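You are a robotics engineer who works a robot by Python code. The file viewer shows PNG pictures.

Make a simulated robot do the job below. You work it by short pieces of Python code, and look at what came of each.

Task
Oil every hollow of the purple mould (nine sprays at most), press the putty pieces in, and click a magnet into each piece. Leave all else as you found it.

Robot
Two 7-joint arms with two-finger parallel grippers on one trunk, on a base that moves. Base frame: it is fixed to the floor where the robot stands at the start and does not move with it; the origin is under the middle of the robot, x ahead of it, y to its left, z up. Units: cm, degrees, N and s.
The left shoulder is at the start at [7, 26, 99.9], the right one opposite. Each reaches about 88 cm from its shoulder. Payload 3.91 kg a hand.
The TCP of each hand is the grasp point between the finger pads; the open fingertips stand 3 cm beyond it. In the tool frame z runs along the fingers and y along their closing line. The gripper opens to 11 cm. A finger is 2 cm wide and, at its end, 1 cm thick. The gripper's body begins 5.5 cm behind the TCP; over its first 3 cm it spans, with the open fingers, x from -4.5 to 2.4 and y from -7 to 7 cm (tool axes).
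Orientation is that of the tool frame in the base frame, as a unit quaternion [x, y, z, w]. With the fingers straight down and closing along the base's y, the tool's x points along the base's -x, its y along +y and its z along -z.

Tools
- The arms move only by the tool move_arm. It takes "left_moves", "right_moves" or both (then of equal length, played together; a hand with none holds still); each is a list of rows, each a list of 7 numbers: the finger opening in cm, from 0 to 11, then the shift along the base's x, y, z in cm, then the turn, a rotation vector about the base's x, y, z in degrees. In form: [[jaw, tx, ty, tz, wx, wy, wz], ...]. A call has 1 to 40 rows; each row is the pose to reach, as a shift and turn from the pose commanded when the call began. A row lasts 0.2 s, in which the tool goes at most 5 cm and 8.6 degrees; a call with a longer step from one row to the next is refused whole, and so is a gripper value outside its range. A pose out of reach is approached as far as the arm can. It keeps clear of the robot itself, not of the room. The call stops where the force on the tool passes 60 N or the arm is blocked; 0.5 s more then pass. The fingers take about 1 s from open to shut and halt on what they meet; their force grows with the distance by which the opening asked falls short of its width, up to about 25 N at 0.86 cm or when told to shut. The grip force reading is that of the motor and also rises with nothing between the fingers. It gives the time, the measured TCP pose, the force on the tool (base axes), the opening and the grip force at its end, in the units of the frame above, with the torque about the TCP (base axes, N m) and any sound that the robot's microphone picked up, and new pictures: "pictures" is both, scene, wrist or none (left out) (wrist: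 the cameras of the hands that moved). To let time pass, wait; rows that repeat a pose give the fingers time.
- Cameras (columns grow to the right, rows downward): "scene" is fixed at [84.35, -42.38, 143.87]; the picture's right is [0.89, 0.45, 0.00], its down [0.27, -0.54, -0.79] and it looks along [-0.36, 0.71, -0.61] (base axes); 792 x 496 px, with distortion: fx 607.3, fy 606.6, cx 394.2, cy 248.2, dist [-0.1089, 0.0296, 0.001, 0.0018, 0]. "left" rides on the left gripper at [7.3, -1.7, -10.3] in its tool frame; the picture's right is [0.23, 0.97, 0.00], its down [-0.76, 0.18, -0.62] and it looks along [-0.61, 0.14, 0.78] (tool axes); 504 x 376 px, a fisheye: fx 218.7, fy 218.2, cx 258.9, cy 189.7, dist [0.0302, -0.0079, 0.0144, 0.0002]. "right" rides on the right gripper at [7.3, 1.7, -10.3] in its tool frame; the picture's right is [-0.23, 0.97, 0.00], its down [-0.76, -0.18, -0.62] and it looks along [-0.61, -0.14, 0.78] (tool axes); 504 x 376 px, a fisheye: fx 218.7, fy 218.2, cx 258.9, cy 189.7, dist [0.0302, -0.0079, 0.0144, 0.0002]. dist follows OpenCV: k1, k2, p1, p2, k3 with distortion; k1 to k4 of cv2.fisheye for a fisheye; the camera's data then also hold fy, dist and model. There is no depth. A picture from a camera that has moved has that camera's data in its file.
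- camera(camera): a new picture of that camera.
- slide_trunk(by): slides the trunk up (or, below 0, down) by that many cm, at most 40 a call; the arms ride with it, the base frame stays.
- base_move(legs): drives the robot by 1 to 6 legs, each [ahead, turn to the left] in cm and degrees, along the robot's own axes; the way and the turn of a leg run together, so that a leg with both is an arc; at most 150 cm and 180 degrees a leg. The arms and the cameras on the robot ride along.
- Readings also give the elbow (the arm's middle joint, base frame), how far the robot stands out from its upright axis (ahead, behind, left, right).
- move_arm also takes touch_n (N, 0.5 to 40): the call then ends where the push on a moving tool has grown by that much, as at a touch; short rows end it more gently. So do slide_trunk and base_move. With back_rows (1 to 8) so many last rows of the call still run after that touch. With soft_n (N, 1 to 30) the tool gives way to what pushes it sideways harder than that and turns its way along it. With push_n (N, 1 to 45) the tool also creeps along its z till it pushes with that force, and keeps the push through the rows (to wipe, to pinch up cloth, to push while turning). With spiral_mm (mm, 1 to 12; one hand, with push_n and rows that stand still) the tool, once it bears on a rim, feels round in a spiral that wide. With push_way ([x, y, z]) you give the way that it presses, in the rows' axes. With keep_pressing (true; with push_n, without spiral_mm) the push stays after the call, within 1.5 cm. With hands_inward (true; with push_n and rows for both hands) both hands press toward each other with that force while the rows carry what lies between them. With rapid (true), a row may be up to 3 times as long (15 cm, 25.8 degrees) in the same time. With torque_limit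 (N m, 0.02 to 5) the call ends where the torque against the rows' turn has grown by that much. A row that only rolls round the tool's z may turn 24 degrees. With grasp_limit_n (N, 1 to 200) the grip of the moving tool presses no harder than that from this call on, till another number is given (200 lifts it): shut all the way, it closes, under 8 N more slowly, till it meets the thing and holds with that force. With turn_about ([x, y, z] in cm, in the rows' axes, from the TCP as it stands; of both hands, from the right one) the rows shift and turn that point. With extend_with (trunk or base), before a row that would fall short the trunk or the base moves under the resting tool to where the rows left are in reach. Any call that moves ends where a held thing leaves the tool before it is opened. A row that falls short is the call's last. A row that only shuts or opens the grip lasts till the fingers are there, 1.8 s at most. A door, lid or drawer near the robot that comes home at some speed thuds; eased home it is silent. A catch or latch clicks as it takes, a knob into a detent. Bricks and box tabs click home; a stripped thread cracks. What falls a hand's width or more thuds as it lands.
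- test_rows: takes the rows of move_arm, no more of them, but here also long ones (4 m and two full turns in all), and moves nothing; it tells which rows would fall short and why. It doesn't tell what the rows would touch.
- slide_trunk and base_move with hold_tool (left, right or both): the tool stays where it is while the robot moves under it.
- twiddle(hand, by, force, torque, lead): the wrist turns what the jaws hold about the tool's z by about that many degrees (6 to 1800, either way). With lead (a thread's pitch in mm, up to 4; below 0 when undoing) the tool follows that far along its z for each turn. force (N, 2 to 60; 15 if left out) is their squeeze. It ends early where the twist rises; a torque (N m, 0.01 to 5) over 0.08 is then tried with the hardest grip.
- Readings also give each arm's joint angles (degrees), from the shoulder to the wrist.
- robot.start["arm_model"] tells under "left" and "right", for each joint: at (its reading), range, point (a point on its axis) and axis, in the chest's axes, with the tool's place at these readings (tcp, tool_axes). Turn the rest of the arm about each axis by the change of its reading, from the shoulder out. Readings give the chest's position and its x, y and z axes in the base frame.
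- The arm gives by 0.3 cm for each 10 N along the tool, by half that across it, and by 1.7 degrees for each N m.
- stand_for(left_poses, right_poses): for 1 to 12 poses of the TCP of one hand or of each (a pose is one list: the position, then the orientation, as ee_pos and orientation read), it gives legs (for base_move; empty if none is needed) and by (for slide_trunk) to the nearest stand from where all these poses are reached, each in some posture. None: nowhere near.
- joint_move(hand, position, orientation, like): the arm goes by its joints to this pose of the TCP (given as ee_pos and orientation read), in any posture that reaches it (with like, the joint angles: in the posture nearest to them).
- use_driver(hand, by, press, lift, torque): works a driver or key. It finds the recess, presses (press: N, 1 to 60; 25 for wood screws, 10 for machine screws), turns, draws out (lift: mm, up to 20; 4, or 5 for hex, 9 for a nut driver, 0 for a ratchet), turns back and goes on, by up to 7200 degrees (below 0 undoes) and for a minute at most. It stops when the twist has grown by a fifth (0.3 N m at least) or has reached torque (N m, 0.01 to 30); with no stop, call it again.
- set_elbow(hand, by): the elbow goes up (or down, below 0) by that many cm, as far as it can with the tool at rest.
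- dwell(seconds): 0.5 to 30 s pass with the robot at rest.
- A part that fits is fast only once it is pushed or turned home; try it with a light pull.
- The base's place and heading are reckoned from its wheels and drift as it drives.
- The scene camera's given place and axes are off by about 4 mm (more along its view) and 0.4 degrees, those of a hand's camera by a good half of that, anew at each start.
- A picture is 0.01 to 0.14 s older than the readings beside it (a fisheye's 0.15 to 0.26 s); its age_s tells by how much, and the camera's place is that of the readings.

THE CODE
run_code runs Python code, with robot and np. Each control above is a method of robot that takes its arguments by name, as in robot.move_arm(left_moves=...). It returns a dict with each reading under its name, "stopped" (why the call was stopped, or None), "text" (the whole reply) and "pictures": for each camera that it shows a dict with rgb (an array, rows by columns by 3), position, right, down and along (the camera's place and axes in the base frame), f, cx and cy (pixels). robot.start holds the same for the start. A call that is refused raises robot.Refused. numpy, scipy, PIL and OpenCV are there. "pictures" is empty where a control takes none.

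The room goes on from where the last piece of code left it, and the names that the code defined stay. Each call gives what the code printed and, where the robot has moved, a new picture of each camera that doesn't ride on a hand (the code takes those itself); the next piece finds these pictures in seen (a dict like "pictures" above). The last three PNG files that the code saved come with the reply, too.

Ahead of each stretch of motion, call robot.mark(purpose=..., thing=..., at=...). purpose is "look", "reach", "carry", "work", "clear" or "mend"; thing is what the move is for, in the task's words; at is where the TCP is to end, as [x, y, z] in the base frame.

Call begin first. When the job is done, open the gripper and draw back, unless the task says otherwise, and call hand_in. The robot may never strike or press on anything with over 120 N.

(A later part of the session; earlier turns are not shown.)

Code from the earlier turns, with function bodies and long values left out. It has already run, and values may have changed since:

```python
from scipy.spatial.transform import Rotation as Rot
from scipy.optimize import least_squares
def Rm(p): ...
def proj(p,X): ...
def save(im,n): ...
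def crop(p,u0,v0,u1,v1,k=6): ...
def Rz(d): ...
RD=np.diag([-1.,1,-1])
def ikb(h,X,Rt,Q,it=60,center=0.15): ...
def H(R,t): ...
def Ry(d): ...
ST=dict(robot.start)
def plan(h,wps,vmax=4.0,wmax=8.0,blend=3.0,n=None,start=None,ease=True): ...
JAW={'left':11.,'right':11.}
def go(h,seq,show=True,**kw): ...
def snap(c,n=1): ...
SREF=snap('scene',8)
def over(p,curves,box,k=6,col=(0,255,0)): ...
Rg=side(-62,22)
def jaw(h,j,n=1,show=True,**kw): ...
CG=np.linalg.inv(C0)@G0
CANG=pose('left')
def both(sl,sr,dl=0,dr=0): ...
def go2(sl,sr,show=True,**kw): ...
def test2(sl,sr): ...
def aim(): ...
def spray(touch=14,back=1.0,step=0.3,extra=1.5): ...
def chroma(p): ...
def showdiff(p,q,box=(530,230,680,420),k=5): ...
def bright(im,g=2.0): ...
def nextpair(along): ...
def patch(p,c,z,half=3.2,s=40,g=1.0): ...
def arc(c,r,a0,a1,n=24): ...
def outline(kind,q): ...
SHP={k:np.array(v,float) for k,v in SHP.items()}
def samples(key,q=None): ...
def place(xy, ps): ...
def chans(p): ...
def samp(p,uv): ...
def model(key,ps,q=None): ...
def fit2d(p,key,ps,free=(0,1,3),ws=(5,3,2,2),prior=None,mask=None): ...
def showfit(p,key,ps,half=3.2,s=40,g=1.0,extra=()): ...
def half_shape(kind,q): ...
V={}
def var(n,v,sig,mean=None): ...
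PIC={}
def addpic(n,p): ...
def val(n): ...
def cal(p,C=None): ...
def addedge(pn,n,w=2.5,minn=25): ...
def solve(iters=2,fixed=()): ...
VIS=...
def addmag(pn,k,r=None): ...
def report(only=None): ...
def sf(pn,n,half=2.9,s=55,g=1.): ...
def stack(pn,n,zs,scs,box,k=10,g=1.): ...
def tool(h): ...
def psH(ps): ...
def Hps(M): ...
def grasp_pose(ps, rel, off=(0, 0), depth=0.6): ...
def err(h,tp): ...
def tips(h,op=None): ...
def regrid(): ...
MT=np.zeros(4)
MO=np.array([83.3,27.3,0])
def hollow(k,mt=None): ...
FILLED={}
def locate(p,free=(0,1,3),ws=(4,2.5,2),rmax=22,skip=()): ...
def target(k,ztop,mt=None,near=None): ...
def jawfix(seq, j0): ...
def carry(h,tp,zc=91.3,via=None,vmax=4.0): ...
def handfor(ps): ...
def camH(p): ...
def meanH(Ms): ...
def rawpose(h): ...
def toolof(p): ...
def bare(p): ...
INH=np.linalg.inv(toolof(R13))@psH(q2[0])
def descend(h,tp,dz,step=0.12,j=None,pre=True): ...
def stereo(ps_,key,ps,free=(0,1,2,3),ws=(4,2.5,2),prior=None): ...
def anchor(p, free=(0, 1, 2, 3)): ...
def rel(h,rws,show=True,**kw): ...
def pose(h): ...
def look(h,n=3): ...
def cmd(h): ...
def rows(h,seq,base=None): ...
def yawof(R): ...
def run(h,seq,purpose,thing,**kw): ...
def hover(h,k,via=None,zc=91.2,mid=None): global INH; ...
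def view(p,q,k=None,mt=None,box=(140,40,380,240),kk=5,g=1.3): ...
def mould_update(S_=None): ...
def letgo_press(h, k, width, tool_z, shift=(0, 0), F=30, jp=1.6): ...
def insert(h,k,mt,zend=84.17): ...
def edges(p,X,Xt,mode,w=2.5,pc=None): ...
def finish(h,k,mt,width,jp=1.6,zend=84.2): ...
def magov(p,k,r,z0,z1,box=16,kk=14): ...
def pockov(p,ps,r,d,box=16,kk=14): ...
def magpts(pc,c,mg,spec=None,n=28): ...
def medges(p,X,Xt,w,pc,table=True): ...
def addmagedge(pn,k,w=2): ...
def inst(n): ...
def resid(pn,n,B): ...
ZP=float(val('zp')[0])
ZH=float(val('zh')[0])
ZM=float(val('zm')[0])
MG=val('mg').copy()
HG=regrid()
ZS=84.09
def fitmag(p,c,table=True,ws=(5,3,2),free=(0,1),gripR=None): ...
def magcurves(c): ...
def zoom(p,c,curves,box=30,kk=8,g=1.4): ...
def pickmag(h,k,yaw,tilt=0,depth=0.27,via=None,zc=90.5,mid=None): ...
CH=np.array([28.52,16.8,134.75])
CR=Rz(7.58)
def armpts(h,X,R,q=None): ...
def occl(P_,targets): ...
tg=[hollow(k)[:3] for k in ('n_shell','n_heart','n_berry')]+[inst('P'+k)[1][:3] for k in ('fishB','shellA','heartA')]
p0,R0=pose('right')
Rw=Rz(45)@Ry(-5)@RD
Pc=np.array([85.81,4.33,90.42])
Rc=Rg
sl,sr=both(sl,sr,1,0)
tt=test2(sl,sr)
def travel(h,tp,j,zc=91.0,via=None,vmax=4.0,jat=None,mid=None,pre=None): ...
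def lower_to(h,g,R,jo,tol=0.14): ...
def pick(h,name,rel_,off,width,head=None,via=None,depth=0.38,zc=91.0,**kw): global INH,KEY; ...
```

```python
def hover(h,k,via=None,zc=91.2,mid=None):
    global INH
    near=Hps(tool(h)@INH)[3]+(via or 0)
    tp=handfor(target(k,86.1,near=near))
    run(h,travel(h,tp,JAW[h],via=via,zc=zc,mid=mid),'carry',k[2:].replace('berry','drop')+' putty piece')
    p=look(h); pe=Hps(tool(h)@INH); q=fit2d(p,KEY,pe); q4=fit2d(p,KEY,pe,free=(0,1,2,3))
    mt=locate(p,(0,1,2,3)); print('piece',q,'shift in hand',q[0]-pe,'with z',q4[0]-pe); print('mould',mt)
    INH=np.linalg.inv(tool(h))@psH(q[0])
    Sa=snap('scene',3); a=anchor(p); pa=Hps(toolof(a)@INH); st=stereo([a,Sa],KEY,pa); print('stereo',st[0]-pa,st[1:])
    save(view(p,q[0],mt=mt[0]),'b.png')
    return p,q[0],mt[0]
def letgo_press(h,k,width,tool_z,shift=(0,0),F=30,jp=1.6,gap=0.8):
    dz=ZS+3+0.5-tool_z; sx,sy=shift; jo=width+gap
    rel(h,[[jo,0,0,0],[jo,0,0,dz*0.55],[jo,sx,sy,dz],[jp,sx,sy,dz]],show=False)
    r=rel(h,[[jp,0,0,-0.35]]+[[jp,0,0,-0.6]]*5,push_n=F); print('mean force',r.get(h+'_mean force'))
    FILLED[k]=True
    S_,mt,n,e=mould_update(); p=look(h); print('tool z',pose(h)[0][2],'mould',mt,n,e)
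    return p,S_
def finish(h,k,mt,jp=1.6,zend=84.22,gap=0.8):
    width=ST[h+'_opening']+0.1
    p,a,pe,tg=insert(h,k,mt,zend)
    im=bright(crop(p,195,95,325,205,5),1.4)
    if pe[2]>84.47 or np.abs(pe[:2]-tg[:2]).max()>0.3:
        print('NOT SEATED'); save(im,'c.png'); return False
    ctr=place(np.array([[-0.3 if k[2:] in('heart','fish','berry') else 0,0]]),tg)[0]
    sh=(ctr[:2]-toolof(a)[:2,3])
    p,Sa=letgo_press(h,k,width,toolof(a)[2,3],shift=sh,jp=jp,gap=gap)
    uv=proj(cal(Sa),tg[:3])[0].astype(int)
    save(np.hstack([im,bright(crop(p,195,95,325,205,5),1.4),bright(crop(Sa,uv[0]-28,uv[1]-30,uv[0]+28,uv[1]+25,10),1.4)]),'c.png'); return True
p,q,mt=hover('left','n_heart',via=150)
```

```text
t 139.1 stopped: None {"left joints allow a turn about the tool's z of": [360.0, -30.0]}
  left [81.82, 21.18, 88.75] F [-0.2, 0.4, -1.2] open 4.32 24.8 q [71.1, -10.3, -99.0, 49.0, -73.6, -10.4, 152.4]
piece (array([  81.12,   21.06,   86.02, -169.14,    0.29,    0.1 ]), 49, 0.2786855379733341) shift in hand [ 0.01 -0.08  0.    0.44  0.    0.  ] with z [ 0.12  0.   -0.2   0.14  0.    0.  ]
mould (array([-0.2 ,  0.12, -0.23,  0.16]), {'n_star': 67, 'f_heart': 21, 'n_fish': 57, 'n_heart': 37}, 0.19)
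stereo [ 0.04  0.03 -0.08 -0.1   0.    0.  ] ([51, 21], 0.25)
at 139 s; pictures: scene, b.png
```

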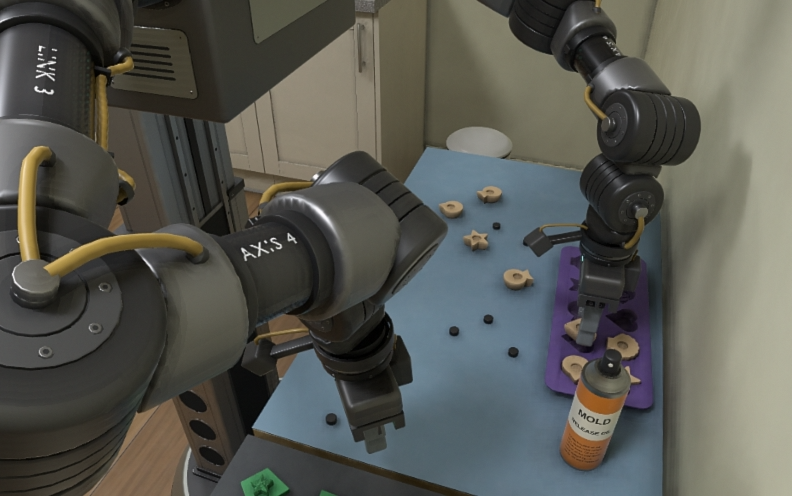

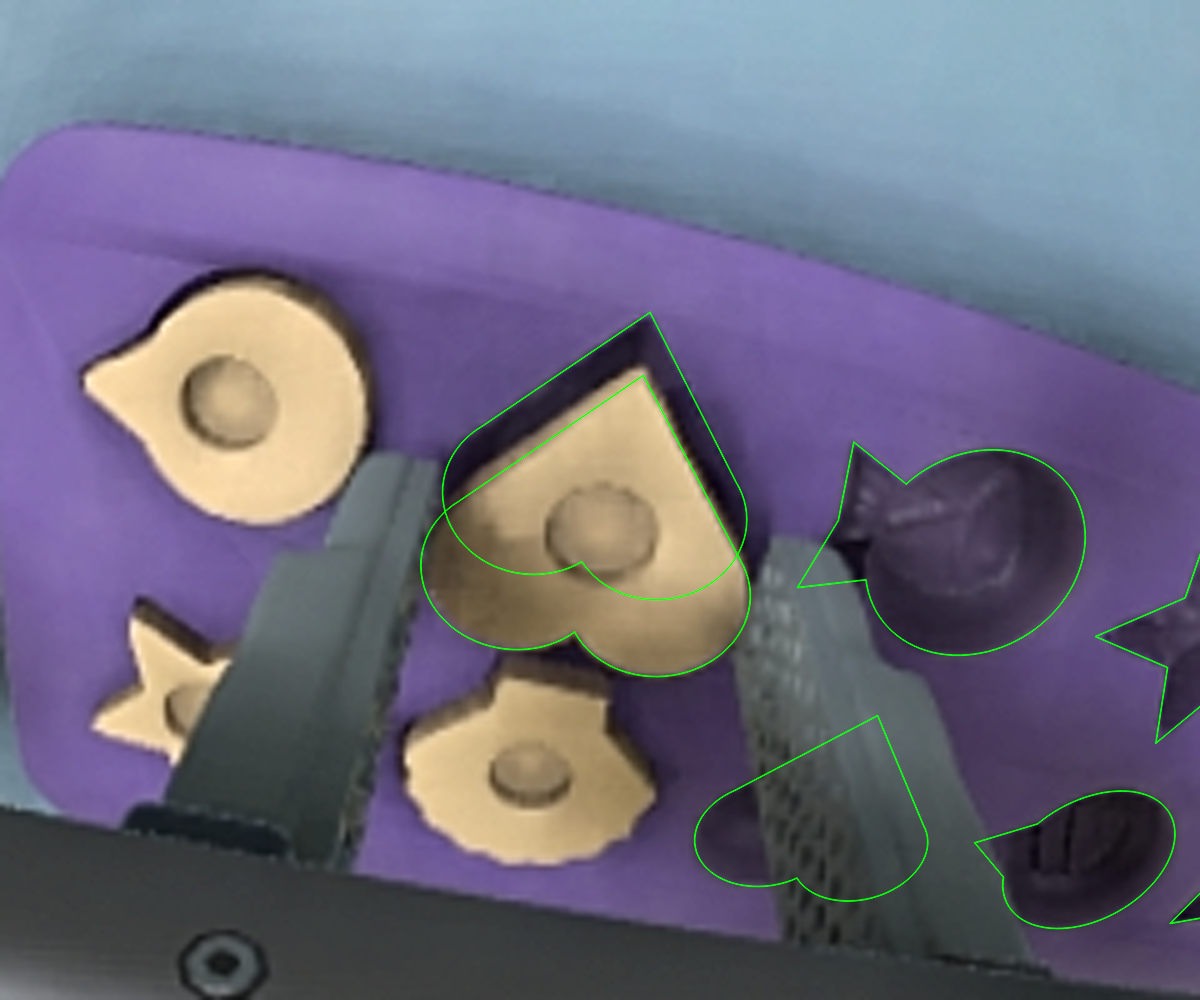

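```python
def addmouldpic(name,p):
    # a hand picture of the hollows, taken back into the mould's first frame, for the calibration
    q=bare(p); Z=Rz(-MT[3]); q['position']=Z@(p['position']-MO-MT[:3])+MO
    for a in ('right','down','along'): q[a]=Z@p[a]
    addpic(name,q); V['N'+name][2][:]=[.06]*3+[.08]*3
    mt,ks,e=locate(p,(0,1,2,3)); V['N'+name][0][:3]=Rm(q)@(-(mt-MT)[:3])
    VIS[name]=['H'+k for k,n in ks.items() if n>=30]
    for n in VIS[name]: addedge(name,n,2)
addmouldpic('L20',p)
finish('left','n_heart',mt,gap=0.55)
```

```text
correction [ 0.01  0.17 -2.02 -0.29 -0.1  -0.47]
t 140.7 stopped: None {"left joints allow a turn about the tool's z of": [350.0, -70.0]}
  left [81.76, 21.32, 86.88] F [0.2, 0.9, 3.8] open 4.32 25.2 q [69.4, -10.8, -100.1, 46.4, -71.1, -10.5, 149.7]
tool [81.98 21.31 86.86] piece [  81.38   21.1    84.19 -169.62   -0.02   -0.29] off [   0.04   -0.05    0.11 -360.03] moment [0.07, 0.0, -0.05]
t 144.0 stopped: None {"left joints allow a turn about the tool's z of": [350.0, -70.0]}
  left [81.46, 21.18, 87.04] F [-1.9, 2.3, 28.6] open 1.65 0.9 q [69.3, -11.4, -99.8, 45.3, -71.8, -10.4, 149.3]
mean force [-1.53, 2.44, 30.46]
tool z 87.05295564929116 mould [-0.01  0.08  0.    0.2 ] 137 0.17
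at 144 s; pictures: scene, c.png
```

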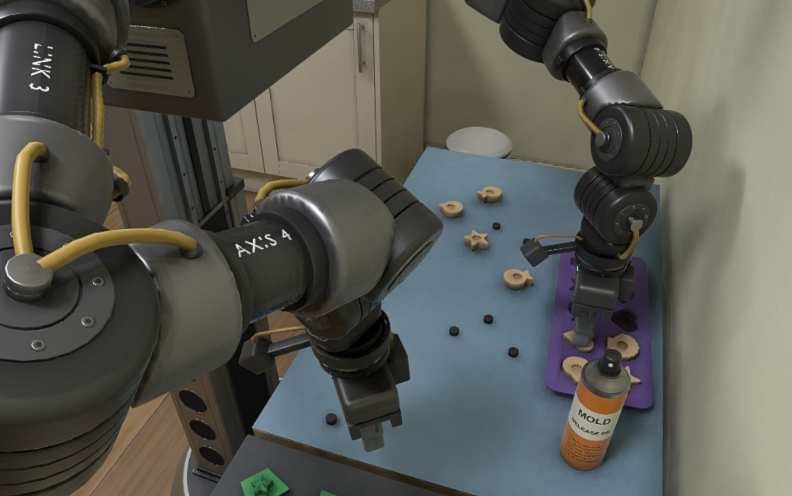

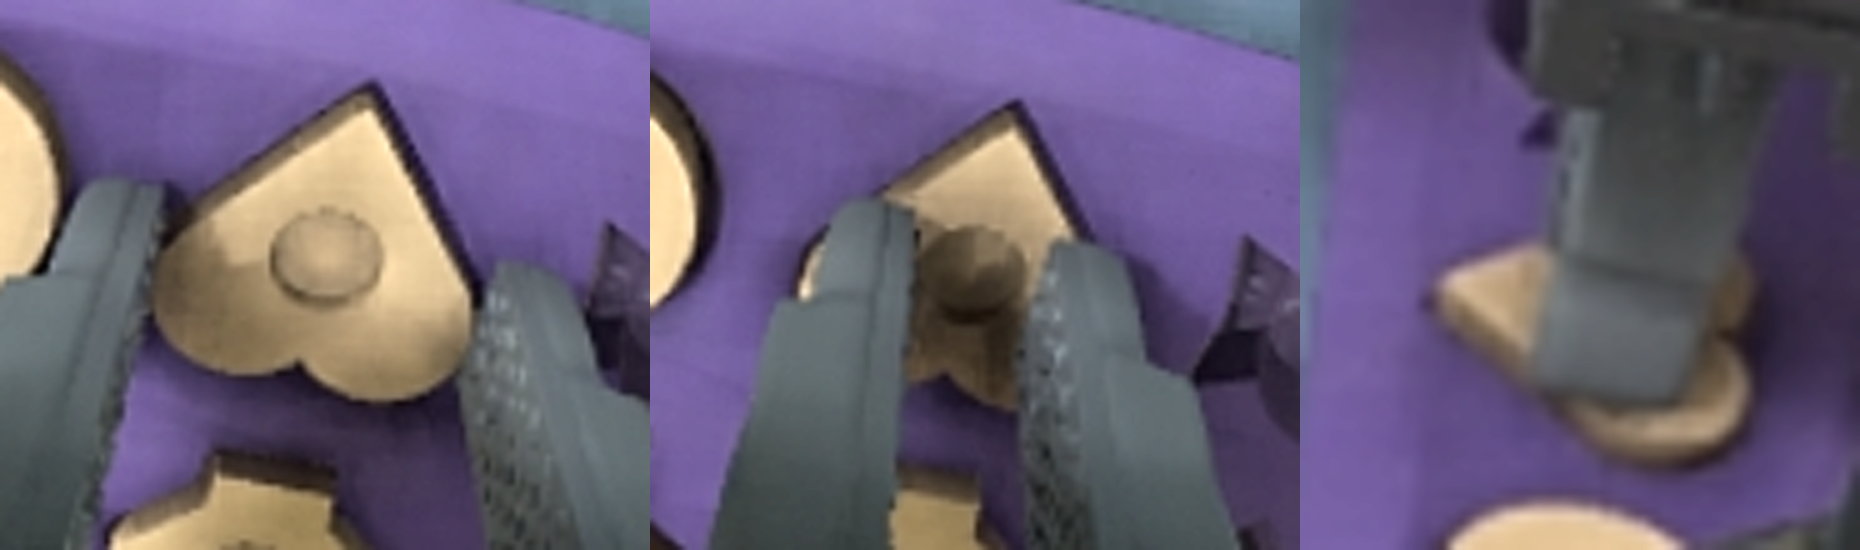

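```python
def recal():
    global HG,ZP,ZH,ZM,MG
    old={n:val(n).copy() for n in ('left','right','scene')}
    solve(2); HG=regrid(); ZP=float(val('zp')[0]); ZH=float(val('zh')[0]); ZM=float(val('zm')[0]); MG=val('mg').copy()
    for n in old: print(n,val(n),val(n)-old[n])
    print(ZP,ZH,ZM)
recal(); print(val('NL20'))
p,q=pick('left','heartB',180,(-0.85,0),4.46,via=-126)
p,q,mt=hover('left','f_heart',via=126)
```

```text
[83.25 27.38 10.23  2.95  5.79  0.05 -0.12  0.01 -0.11] 0.015110715927601603
left [-0.02  0.16  0.43  0.09 -0.21  0.04] [ 0.    0.07  0.   -0.01 -0.01 -0.01]
right [-0.17  0.02  0.03  0.22  0.01  0.18] [-0.04 -0.04 -0.02  0.02 -0.01  0.  ]
scene [-0.09 -0.16 -0.08  0.17 -0.02 -0.33] [-0.01 -0.   -0.02 -0.   -0.02 -0.02]
83.86000803059716 83.66965529500926 82.50861256205698
[-0.08  0.12 -0.07  0.06  0.   -0.01]
t 148.5 stopped: None {"left joints allow a turn about the tool's z of": [190.0, -180.0]}
  left [80.76, 56.02, 87.65] F [-0.5, -0.3, 0.2] open 5.96 0.0 q [82.4, 27.8, -125.4, 70.9, -51.3, 5.6, 14.1]
seen (array([81.  , 56.91, 83.86, 64.48]), 62, 0.40523198059301224) d [-0.05  0.16  0.   -0.27]
at grasp, err [-0.04 -0.05  0.01  0.24  0.02  0.02]
t 150.6 stopped: None {"left joints allow a turn about the tool's z of": [190.0, -180.0]}
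  left [80.63, 56.15, 86.55] F [0.6, 0.1, 0.2] open 4.34 25.0 q [81.0, 27.7, -125.4, 70.0, -50.3, 4.8, 13.7]
gripped (array([80.99, 56.89, 83.86, 64.34]), 64, 0.2665329406141015) in hand [0.78 0.   2.67]
t 155.0 stopped: None {"left joints allow a turn about the tool's z of": [340.0, -140.0]}
  left [86.56, 27.89, 88.75] F [0.1, 1.2, -0.2] open 4.34 24.6 q [71.5, -8.1, -97.0, 35.0, -72.5, -6.7, 136.4]
piece (array([  85.77,   27.67,   86.  , -169.11,    0.01,   -0.03]), 45, 0.3279340045783625) shift in hand [-0.01 -0.02  0.    0.29  0.    0.  ] with z [-0.25 -0.23  0.44  0.45  0.    0.  ]
mould (array([-0.06, -0.04, -0.02,  0.26]), {'f_fish': 68, 'n_shell': 62, 'f_berry': 51, 'n_star': 67, 'f_heart': 25, 'n_fish': 68}, 0.29)
stereo [-0.08 -0.08  0.14  0.09  0.    0.  ] ([50, 29], 0.29)
at 155 s; pictures: scene, a.png, b.png
```

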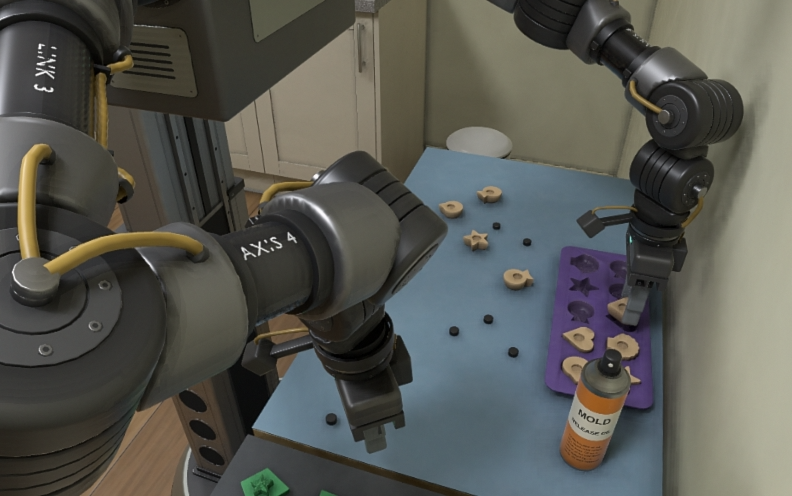

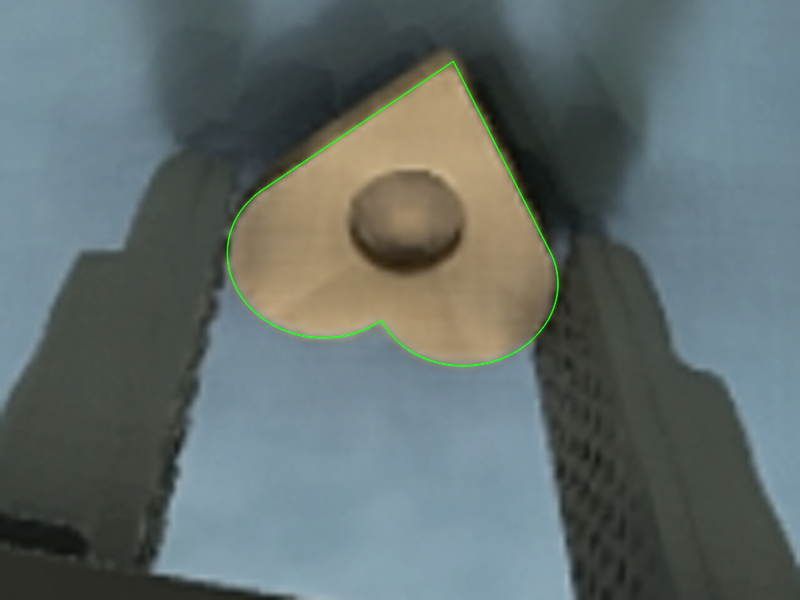

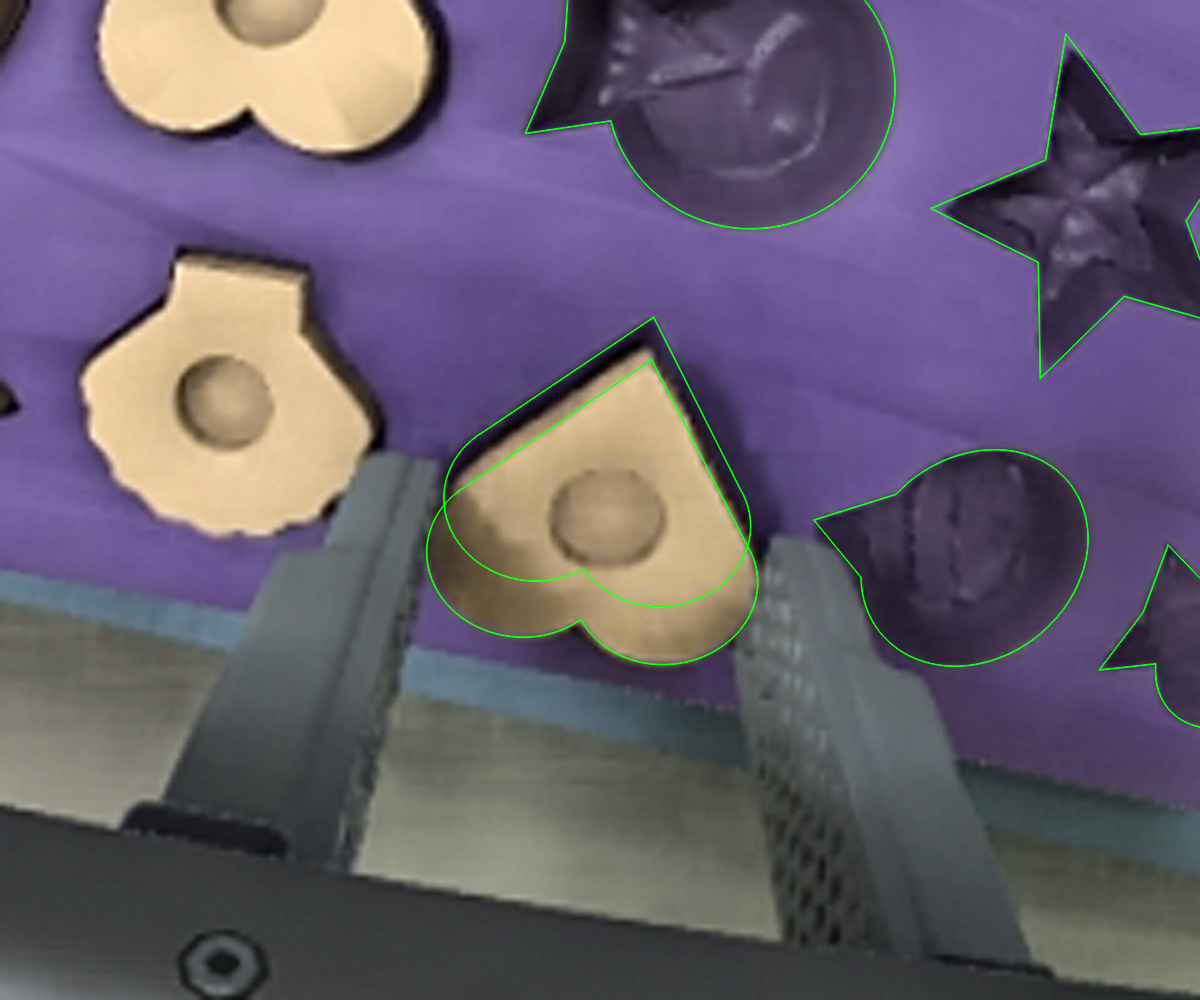

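```python
print(mould_update()[1:]); addmouldpic('L21',p)
ok=finish('left','f_heart',mt,gap=0.55); print(ok)
```

```text
(array([0.01, 0.08, 0.  , 0.24]), 298, 0.15)
correction [ 0.22  0.18 -1.8  -0.01  0.03 -0.41]
t 156.7 stopped: None {"left joints allow a turn about the tool's z of": [340.0, -140.0]}
  left [86.87, 28.16, 86.9] F [-0.5, 0.3, -0.2] open 4.34 24.6 q [69.8, -10.9, -99.4, 27.2, -70.0, -4.0, 131.8]
tool [86.87 28.17 86.8 ] piece [  86.08   28.01   84.14 -169.62   -0.02    0.01] off [   0.03    0.04    0.06 -360.09] moment [-0.03, 0.0, 0.02]
t 160.2 stopped: None {"left joints allow a turn about the tool's z of": [340.0, -140.0]}
  left [86.39, 27.76, 87.2] F [-3.0, 2.0, 29.4] open 1.62 0.1 q [69.8, -10.9, -98.6, 27.9, -70.4, -5.1, 132.2]
mean force [-2.2, 1.7, 30.01]
tool z 87.14240975891217 mould [0.01 0.06 0.   0.19] 257 0.15
True
at 160 s; pictures: scene, c.png
```

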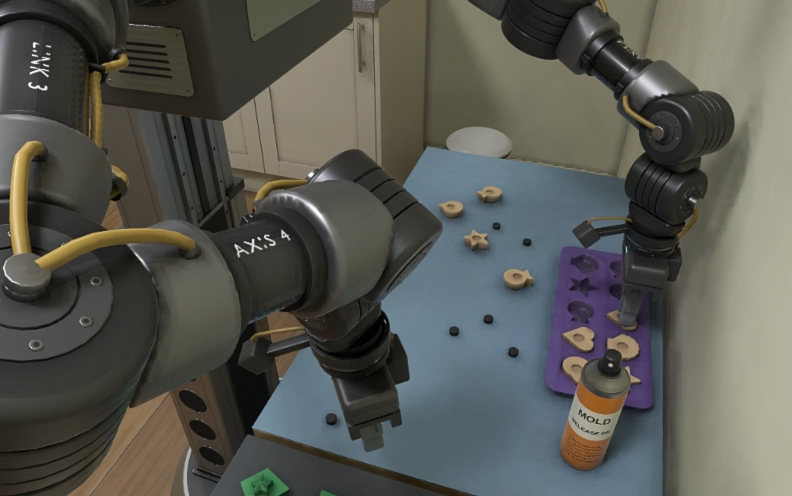

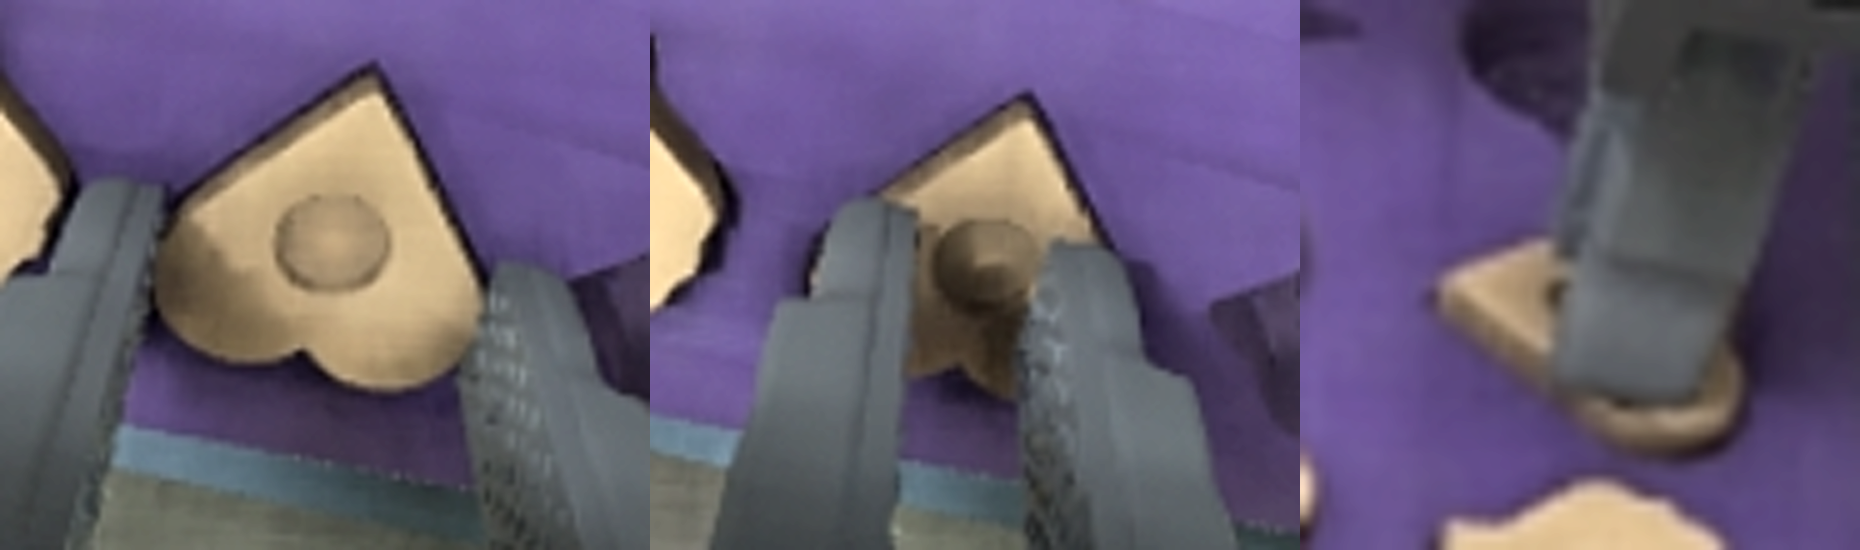

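```python
SEATM={}
def seat(k,mt=None):
    mt=MT if mt is None else mt
    if k in SEATM: w=np.array([m[0] for m in SEATM[k]]); v=np.average([m[1] for m in SEATM[k]],0,w)
    else: v=target(k,ZS,np.zeros(4))
    return np.r_[Rz(mt[3])@(v[:3]-MO)+MO+mt[:3],v[3]+mt[3]]
def unmt(ps,mt): return np.r_[Rz(-mt[3])@(ps[:3]-MO-mt[:3])+MO,ps[3]-mt[3]]
def locate(p,free=(0,1,3),ws=(4,2.5,2),rmax=22,skip=(),pieces=True):
    pc=cal(p); mt=MT.copy(); free=list(free)
    ks=[k for k in HG if (pieces or k not in FILLED) and k not in skip and (p['cam']=='scene' or np.linalg.norm(hollow(k)[:3]-pc['position'])<rmax)]
    kp=lambda k:('p_' if k in FILLED else 'h_')+k[2:]; ps_=lambda k,m:seat(k,m) if k in FILLED else hollow(k,m)
    for w in ws:
        E={}
        for k in ks:
            X,Xt=model(kp(k),ps_(k,mt)); e,n,ok,b=edges(p,X,Xt,kp(k)[0],w,pc)
            if ok.sum()>=(25 if k in FILLED else 10): E[k]=(samples(kp(k))[0][ok],e[ok],n[ok],0.7 if k in SEATM else 0.4 if k in FILLED else 1.)
        if not E: return mt,{},9
        def f(x):
            m=mt.copy(); m[free]=x; return np.concatenate([wt*((proj(pc,place(xy,ps_(k,m)))-e)*n).sum(1) for k,(xy,e,n,wt) in E.items()]+[(x-MT[free])*1.0])
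        s=least_squares(f,mt[free],loss='cauchy',f_scale=0.4); mt[free]=s.x
    return mt,{k:len(v[0]) for k,v in E.items()},round(float(np.median(np.abs(s.fun))*1.48),2)
def survey(p,skip=(),verbose=True):
    mt,ks,e=locate(p,(0,1,3) if p['cam']=='scene' else (0,1,2,3),skip=skip); out={}
    for k in FILLED:
        if k in ks and ks[k]>=42:
            q=fit2d(p,'p_'+k[2:],seat(k,mt),ws=(3,2))
            if q[1]>=42 and q[2]<0.6:
                v=unmt(q[0],mt); SEATM.setdefault(k,[]).append((0.4 if p['cam']=='scene' else 1.,v)); out[k]=np.round((v-target(k,ZS,np.zeros(4)))[[0,1,3]],2)
    if verbose: print(p['cam'],out)
survey(PIC['L21'] and p,skip=('f_heart',))
p,q=pick('left','fishA',0,(-0.42,0),3.55,via=-139)
Sa,mt,n,e=mould_update(); print(mt,n,e); survey(Sa)
p,q,mt=hover('left','f_fish',via=49)
```

```text
left {'f_shell': array([-0.04,  0.01, -1.66]), 'f_star': array([-0.  , -0.07, -0.6 ]), 'n_berry': array([ 0.07, -0.09,  2.32]), 'n_heart': array([ 0.04, -0.04, -1.13])}
t 164.6 stopped: None {"left joints allow a turn about the tool's z of": [190.0, -150.0]}
  left [57.9, 51.9, 87.65] F [-0.8, 0.3, -0.2] open 5.01 0.1 q [73.4, 46.9, -119.3, 121.2, -58.3, -30.7, 22.3]
seen (array([  57.67,   51.51,   83.86, -129.  ]), 61, 0.5728140829061196) d [ 0.01  0.18  0.   -0.34]
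at grasp, err [ 0.07 -0.11  0.08  0.09  0.1   0.13]
t 166.3 stopped: None {"left joints allow a turn about the tool's z of": [190.0, -150.0]}
  left [57.89, 51.63, 86.57] F [0.3, 0.2, 1.1] open 3.52 25.0 q [72.7, 45.9, -120.5, 119.3, -56.1, -30.4, 21.0]
gripped (array([  57.58,   51.32,   83.86, -129.4 ]), 54, 0.42309705868256353) in hand [-0.43 -0.02  2.66]
[0.   0.06 0.   0.17] 547 0.21
scene {'f_shell': array([-0.01, -0.03,  0.6 ]), 'n_heart': array([ 0.01,  0.02, -0.81]), 'f_heart': array([ 0.  ,  0.08, -0.87])}
t 169.0 stopped: None {"left joints allow a turn about the tool's z of": [250.0, -130.0]}
  left [84.05, 39.91, 88.58] F [0.1, 0.2, 0.4] open 3.52 25.4 q [77.1, 11.7, -109.9, 63.5, -64.2, -1.8, 56.9]
piece (array([ 84.04,  39.52,  85.88, -79.06,  -0.03,  -0.17]), 52, 0.29241190509143206) shift in hand [-0.04  0.01  0.    0.86  0.    0.  ] with z [ 0.01 -0.07 -0.15  0.44  0.    0.  ]
mould (array([-0.16,  0.25, -0.1 ,  0.12]), {'f_fish': 19, 'n_shell': 62, 'f_berry': 33, 'n_star': 43}, 0.25)
stereo [-0.01  0.    0.   -0.25  0.    0.  ] ([52, 56], 0.34)
at 169 s; pictures: scene, a.png, b.png
```

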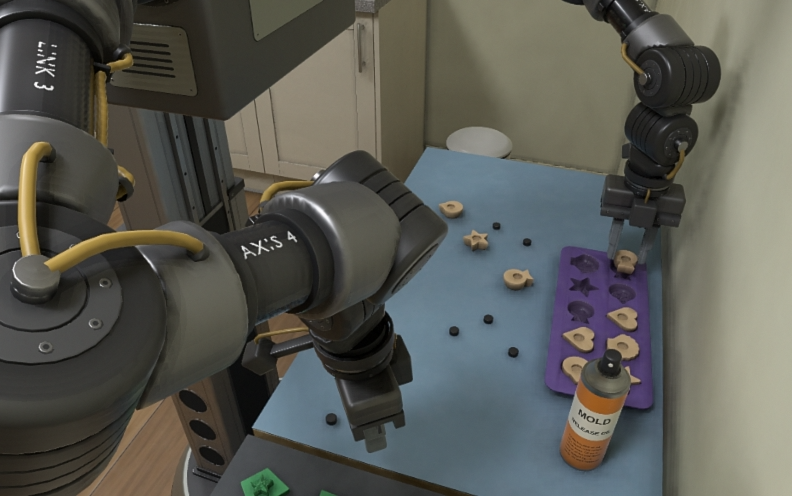

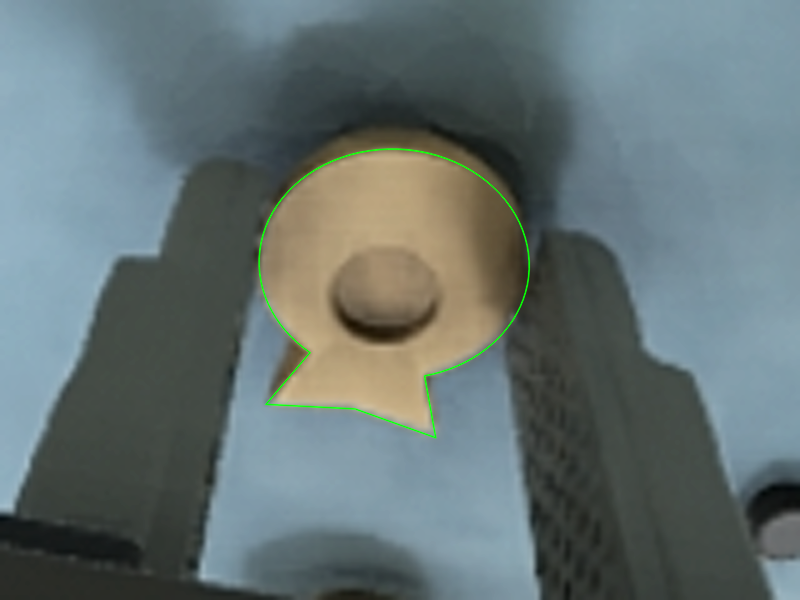

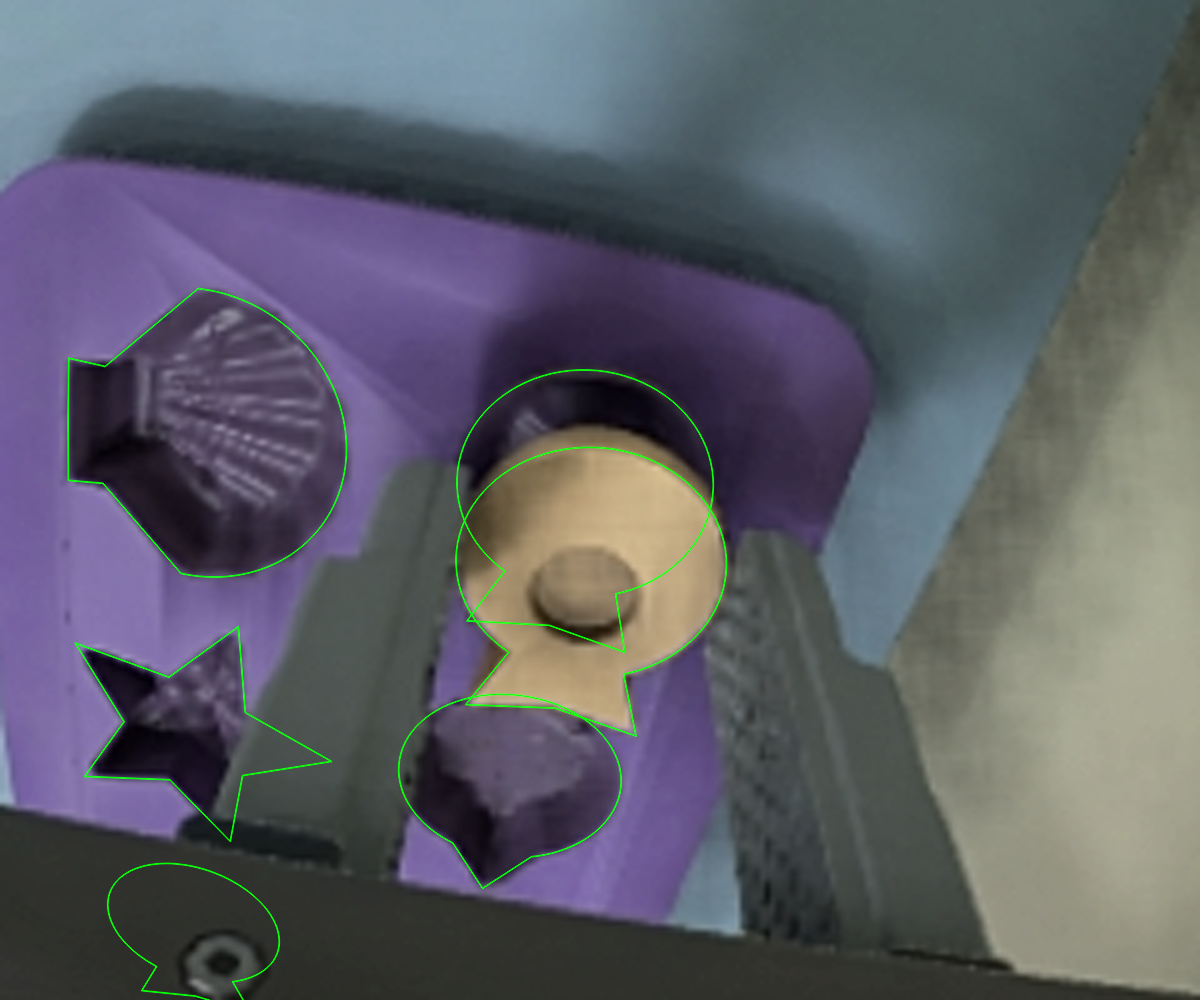

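```python
ok=finish('left','f_fish',mt); print(ok)
if ok:
    p,q=pick('left','berryA',0,(-0.42,0),3.72,via=-91)
    Sa,mt,n,e=mould_update(); print(mt,n,e); survey(Sa)
    p,q,mt=hover('left','f_berry',via=91)
```

```text
correction [-0.12  0.04 -1.76  0.03  0.17 -0.6 ]
t 170.6 stopped: None {"left joints allow a turn about the tool's z of": [250.0, -140.0]}
  left [84.03, 39.88, 86.77] F [-0.6, -0.4, 0.1] open 3.52 25.2 q [75.4, 10.5, -110.8, 59.9, -62.8, -0.8, 54.5]
tool [84.09 39.8  86.91] piece [ 84.1   39.37  84.25 -79.72  -0.21   0.25] off [ 0.03  0.    0.17 -0.11] moment [0.0, -0.04, 0.0]
t 173.9 stopped: None {"left joints allow a turn about the tool's z of": [250.0, -150.0]}
  left [84.01, 39.58, 87.08] F [-1.9, 1.3, 29.2] open 1.56 0.0 q [75.3, 10.1, -110.4, 59.3, -63.1, -1.1, 54.3]
mean force [-2.9, 2.58, 30.12]
tool z 87.01692542435252 mould [0.   0.06 0.   0.15] 507 0.17
True
t 177.4 stopped: None {"left joints allow a turn about the tool's z of": [170.0, -160.0]}
  left [53.08, 43.82, 87.64] F [-1.3, -0.4, 0.1] open 5.21 0.2 q [72.0, 31.2, -124.9, 129.6, -63.2, -39.4, 5.4]
seen (array([  52.96,   43.57,   83.86, -171.78]), 49, 0.8814421373358702) d [-0.01  0.01  0.   -0.91]
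at grasp, err [ 0.19 -0.18  0.05  0.16 -0.02  0.04]
t 179.2 stopped: None {"left joints allow a turn about the tool's z of": [170.0, -170.0]}
  left [53.58, 43.47, 86.43] F [0.3, 0.0, 0.1] open 3.64 25.4 q [70.7, 31.1, -124.3, 127.1, -61.9, -38.7, 2.3]
gripped (array([  53.15,   43.51,   83.86, -174.3 ]), 42, 0.7328823402447932) in hand [-0.39 -0.09  2.7 ]
[0.   0.07 0.   0.15] 541 0.19
scene {'f_shell': array([-0.01, -0.03,  0.75]), 'n_heart': array([ 0.01,  0.02, -0.77]), 'f_heart': array([ 0.  ,  0.08, -0.86]), 'f_fish': array([0.01, 0.16, 0.03])}
t 182.7 stopped: None {"left joints allow a turn about the tool's z of": [250.0, -130.0]}
  left [85.08, 33.93, 88.78] F [0.0, -0.1, -0.4] open 3.63 24.6 q [76.2, 3.3, -108.4, 55.9, -66.4, -1.1, 60.1]
piece (array([ 85.21,  33.36,  86.16, -75.99,   0.44,  -0.09]), 46, 0.31703582762708626) shift in hand [ 0.09 -0.2   0.    4.07  0.    0.  ] with z [ 0.14 -0.27 -0.15  3.46  0.    0.  ]
mould (array([-0.07, -0.01, -0.13, -0.3 ]), {'f_fish': 62, 'n_shell': 62, 'f_berry': 22, 'n_star': 67, 'f_heart': 56, 'n_fish': 41}, 0.44)
stereo [ 0.02 -0.03 -0.08 -0.43  0.    0.  ] ([46, 40], 0.17)
at 183 s; pictures: scene, c.png, a.png, b.png
```

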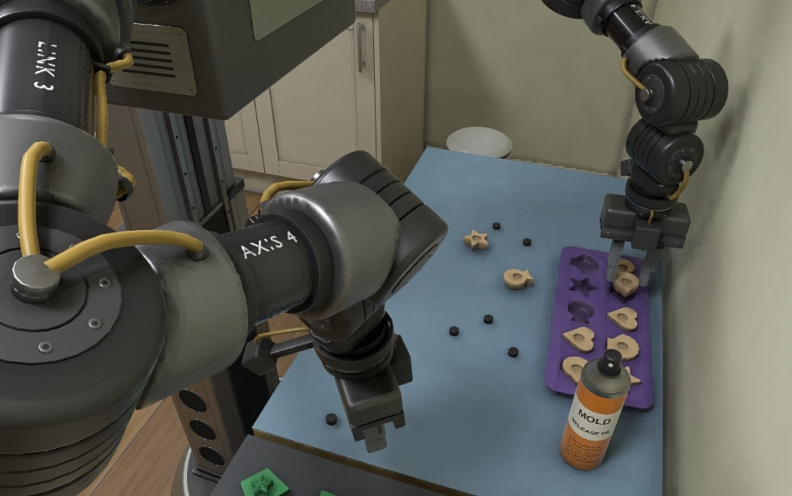

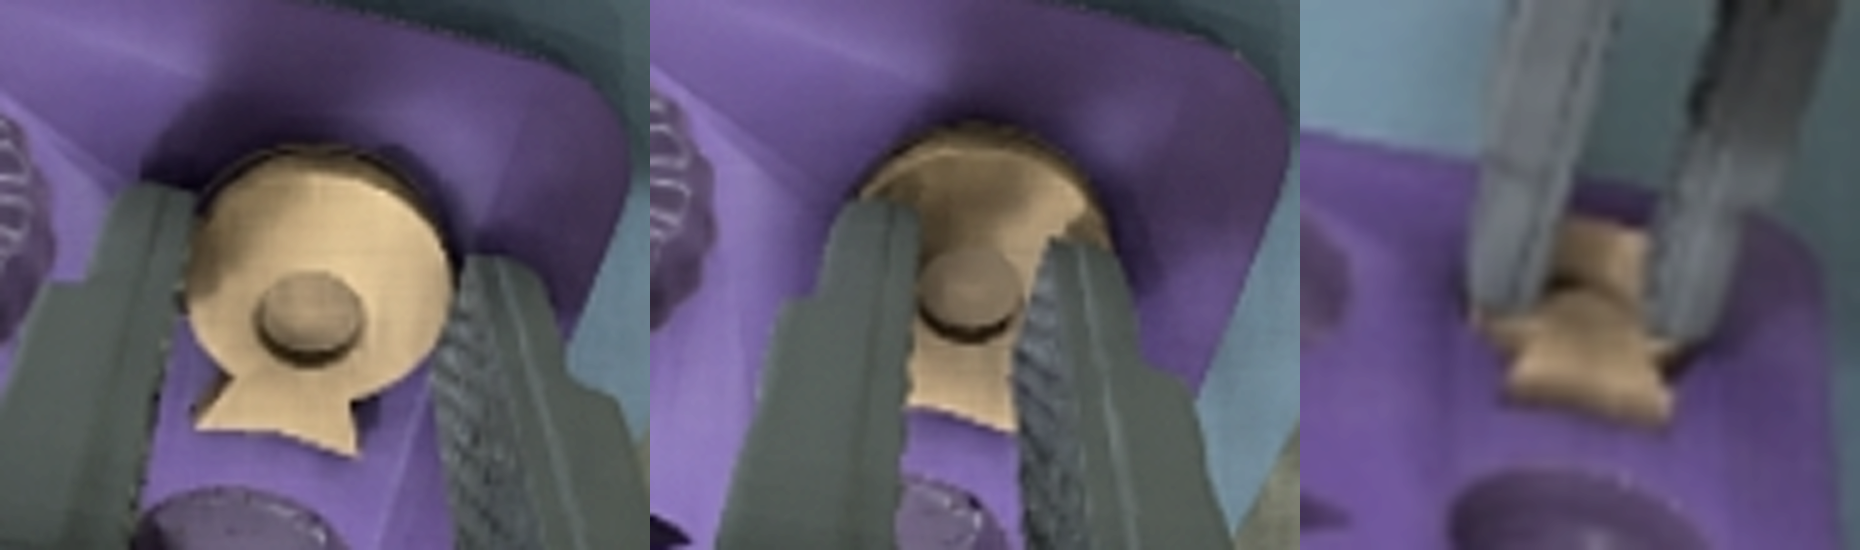

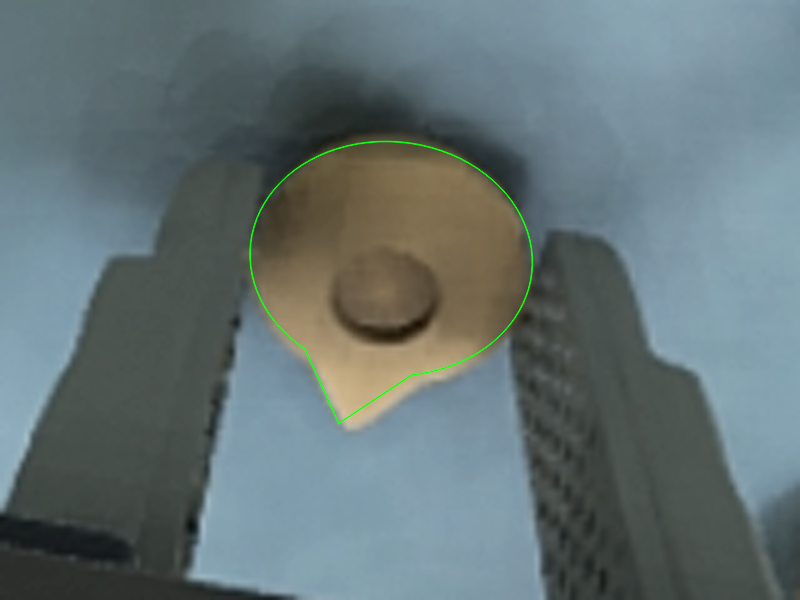

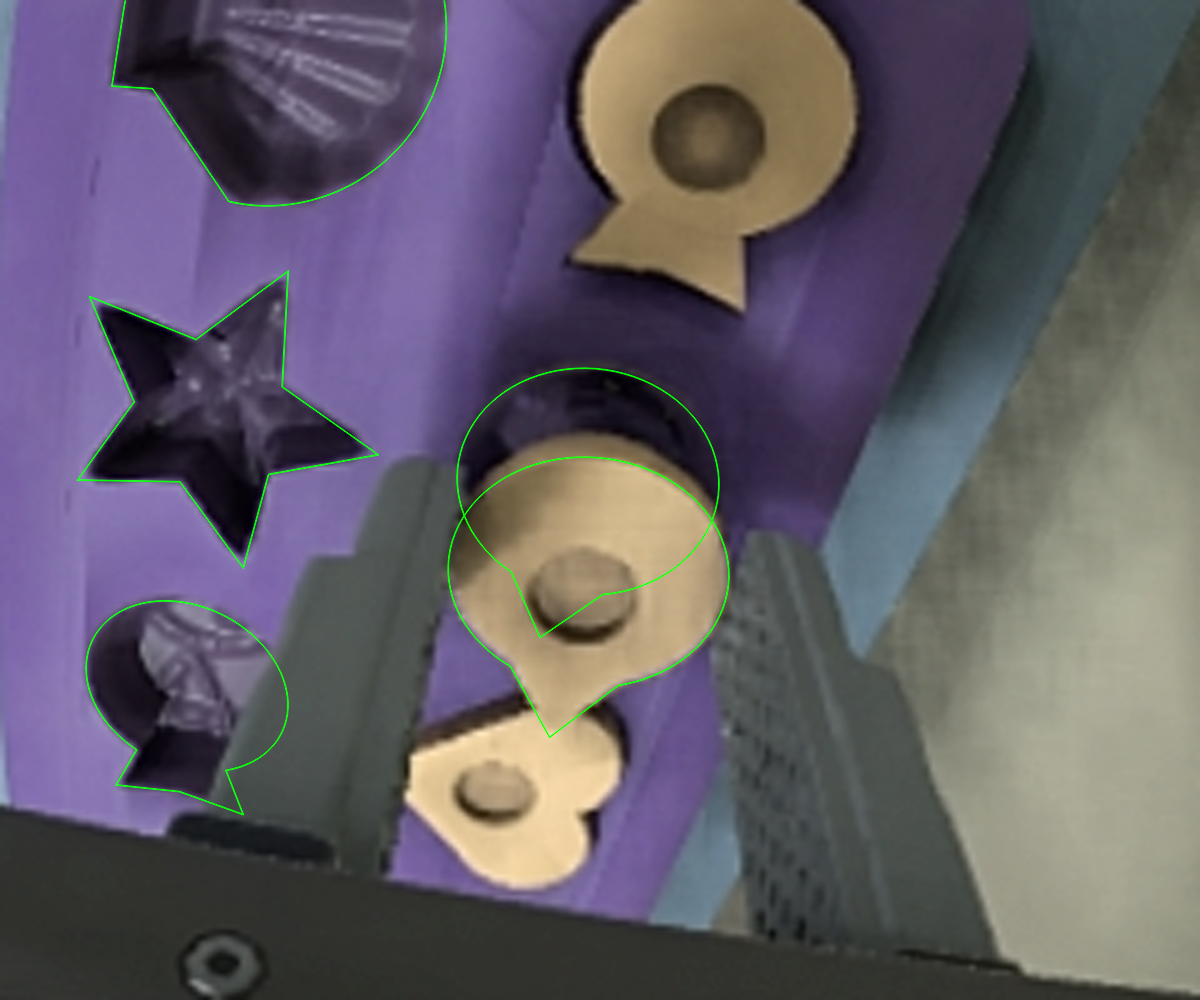

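```python
_loc=locate
def locate(p,free=(0,1,3),ws=(4,2.5,2),rmax=22,skip=(),pieces=None):
    if pieces is None:
        r=_loc(p,free,ws,rmax,skip,False)
        if sum(n for n in r[1].values() if n>=30)>=100: return r
        pieces=True
    return _loc(p,free,ws,rmax,skip,pieces)
m2=locate(p,(0,1,2,3)); print(m2); mt=m2[0]
Sa=snap('scene',5); a=anchor(p)
for k in ('f_fish','f_heart'): print(k,stereo([a,Sa],'p_'+k[2:],target(k,ZS)),target(k,ZS),fit2d(a,'p_'+k[2:],target(k,ZS)))
addmouldpic('L22',p) if False else None
ok=finish('left','f_berry',mt); print(ok)
```

```text
(array([-0.03,  0.04, -0.11, -0.  ]), {'n_shell': 62, 'f_berry': 23, 'n_star': 67, 'n_fish': 42}, 0.25)
f_fish (array([ 84.09,  39.43,  84.16, -79.94]), [62, 30], 0.18) [ 84.07  39.37  84.09 -79.63] (array([ 84.1 ,  39.43,  84.09, -80.03]), 62, 0.1578567077793535)
f_heart (array([ 86.05,  27.95,  84.16, 189.36]), [56, 65], 0.19) [ 86.05  27.95  84.09 190.37] (array([ 86.08,  27.89,  84.09, 189.2 ]), 56, 0.2536655651049154)
correction [-0.06  0.21 -2.05 -0.44  0.1  -3.78]
t 184.4 stopped: None {"left joints allow a turn about the tool's z of": [250.0, -300.0]}
  left [84.99, 34.18, 86.8] F [-0.4, 0.6, 2.3] open 3.63 25.1 q [74.4, 2.4, -110.2, 52.2, -63.8, 0.3, 54.4]
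tool [85.14 34.14 86.82] piece [ 85.2   33.51  84.13 -79.51  -0.15   0.08] off [ 0.07 -0.05  0.05  0.11] moment [0.1, -0.01, 0.0]
t 187.6 stopped: None {"left joints allow a turn about the tool's z of": [250.0, -290.0]}
  left [85.02, 33.71, 87.12] F [-4.2, 3.6, 29.5] open 1.65 0.2 q [74.3, 1.4, -110.1, 50.8, -64.4, 0.4, 54.2]
mean force [-3.85, 2.51, 30.13]
tool z 87.132956670812 mould [0.01 0.05 0.   0.18] 197 0.17
True
at 188 s; pictures: scene, c.png
```

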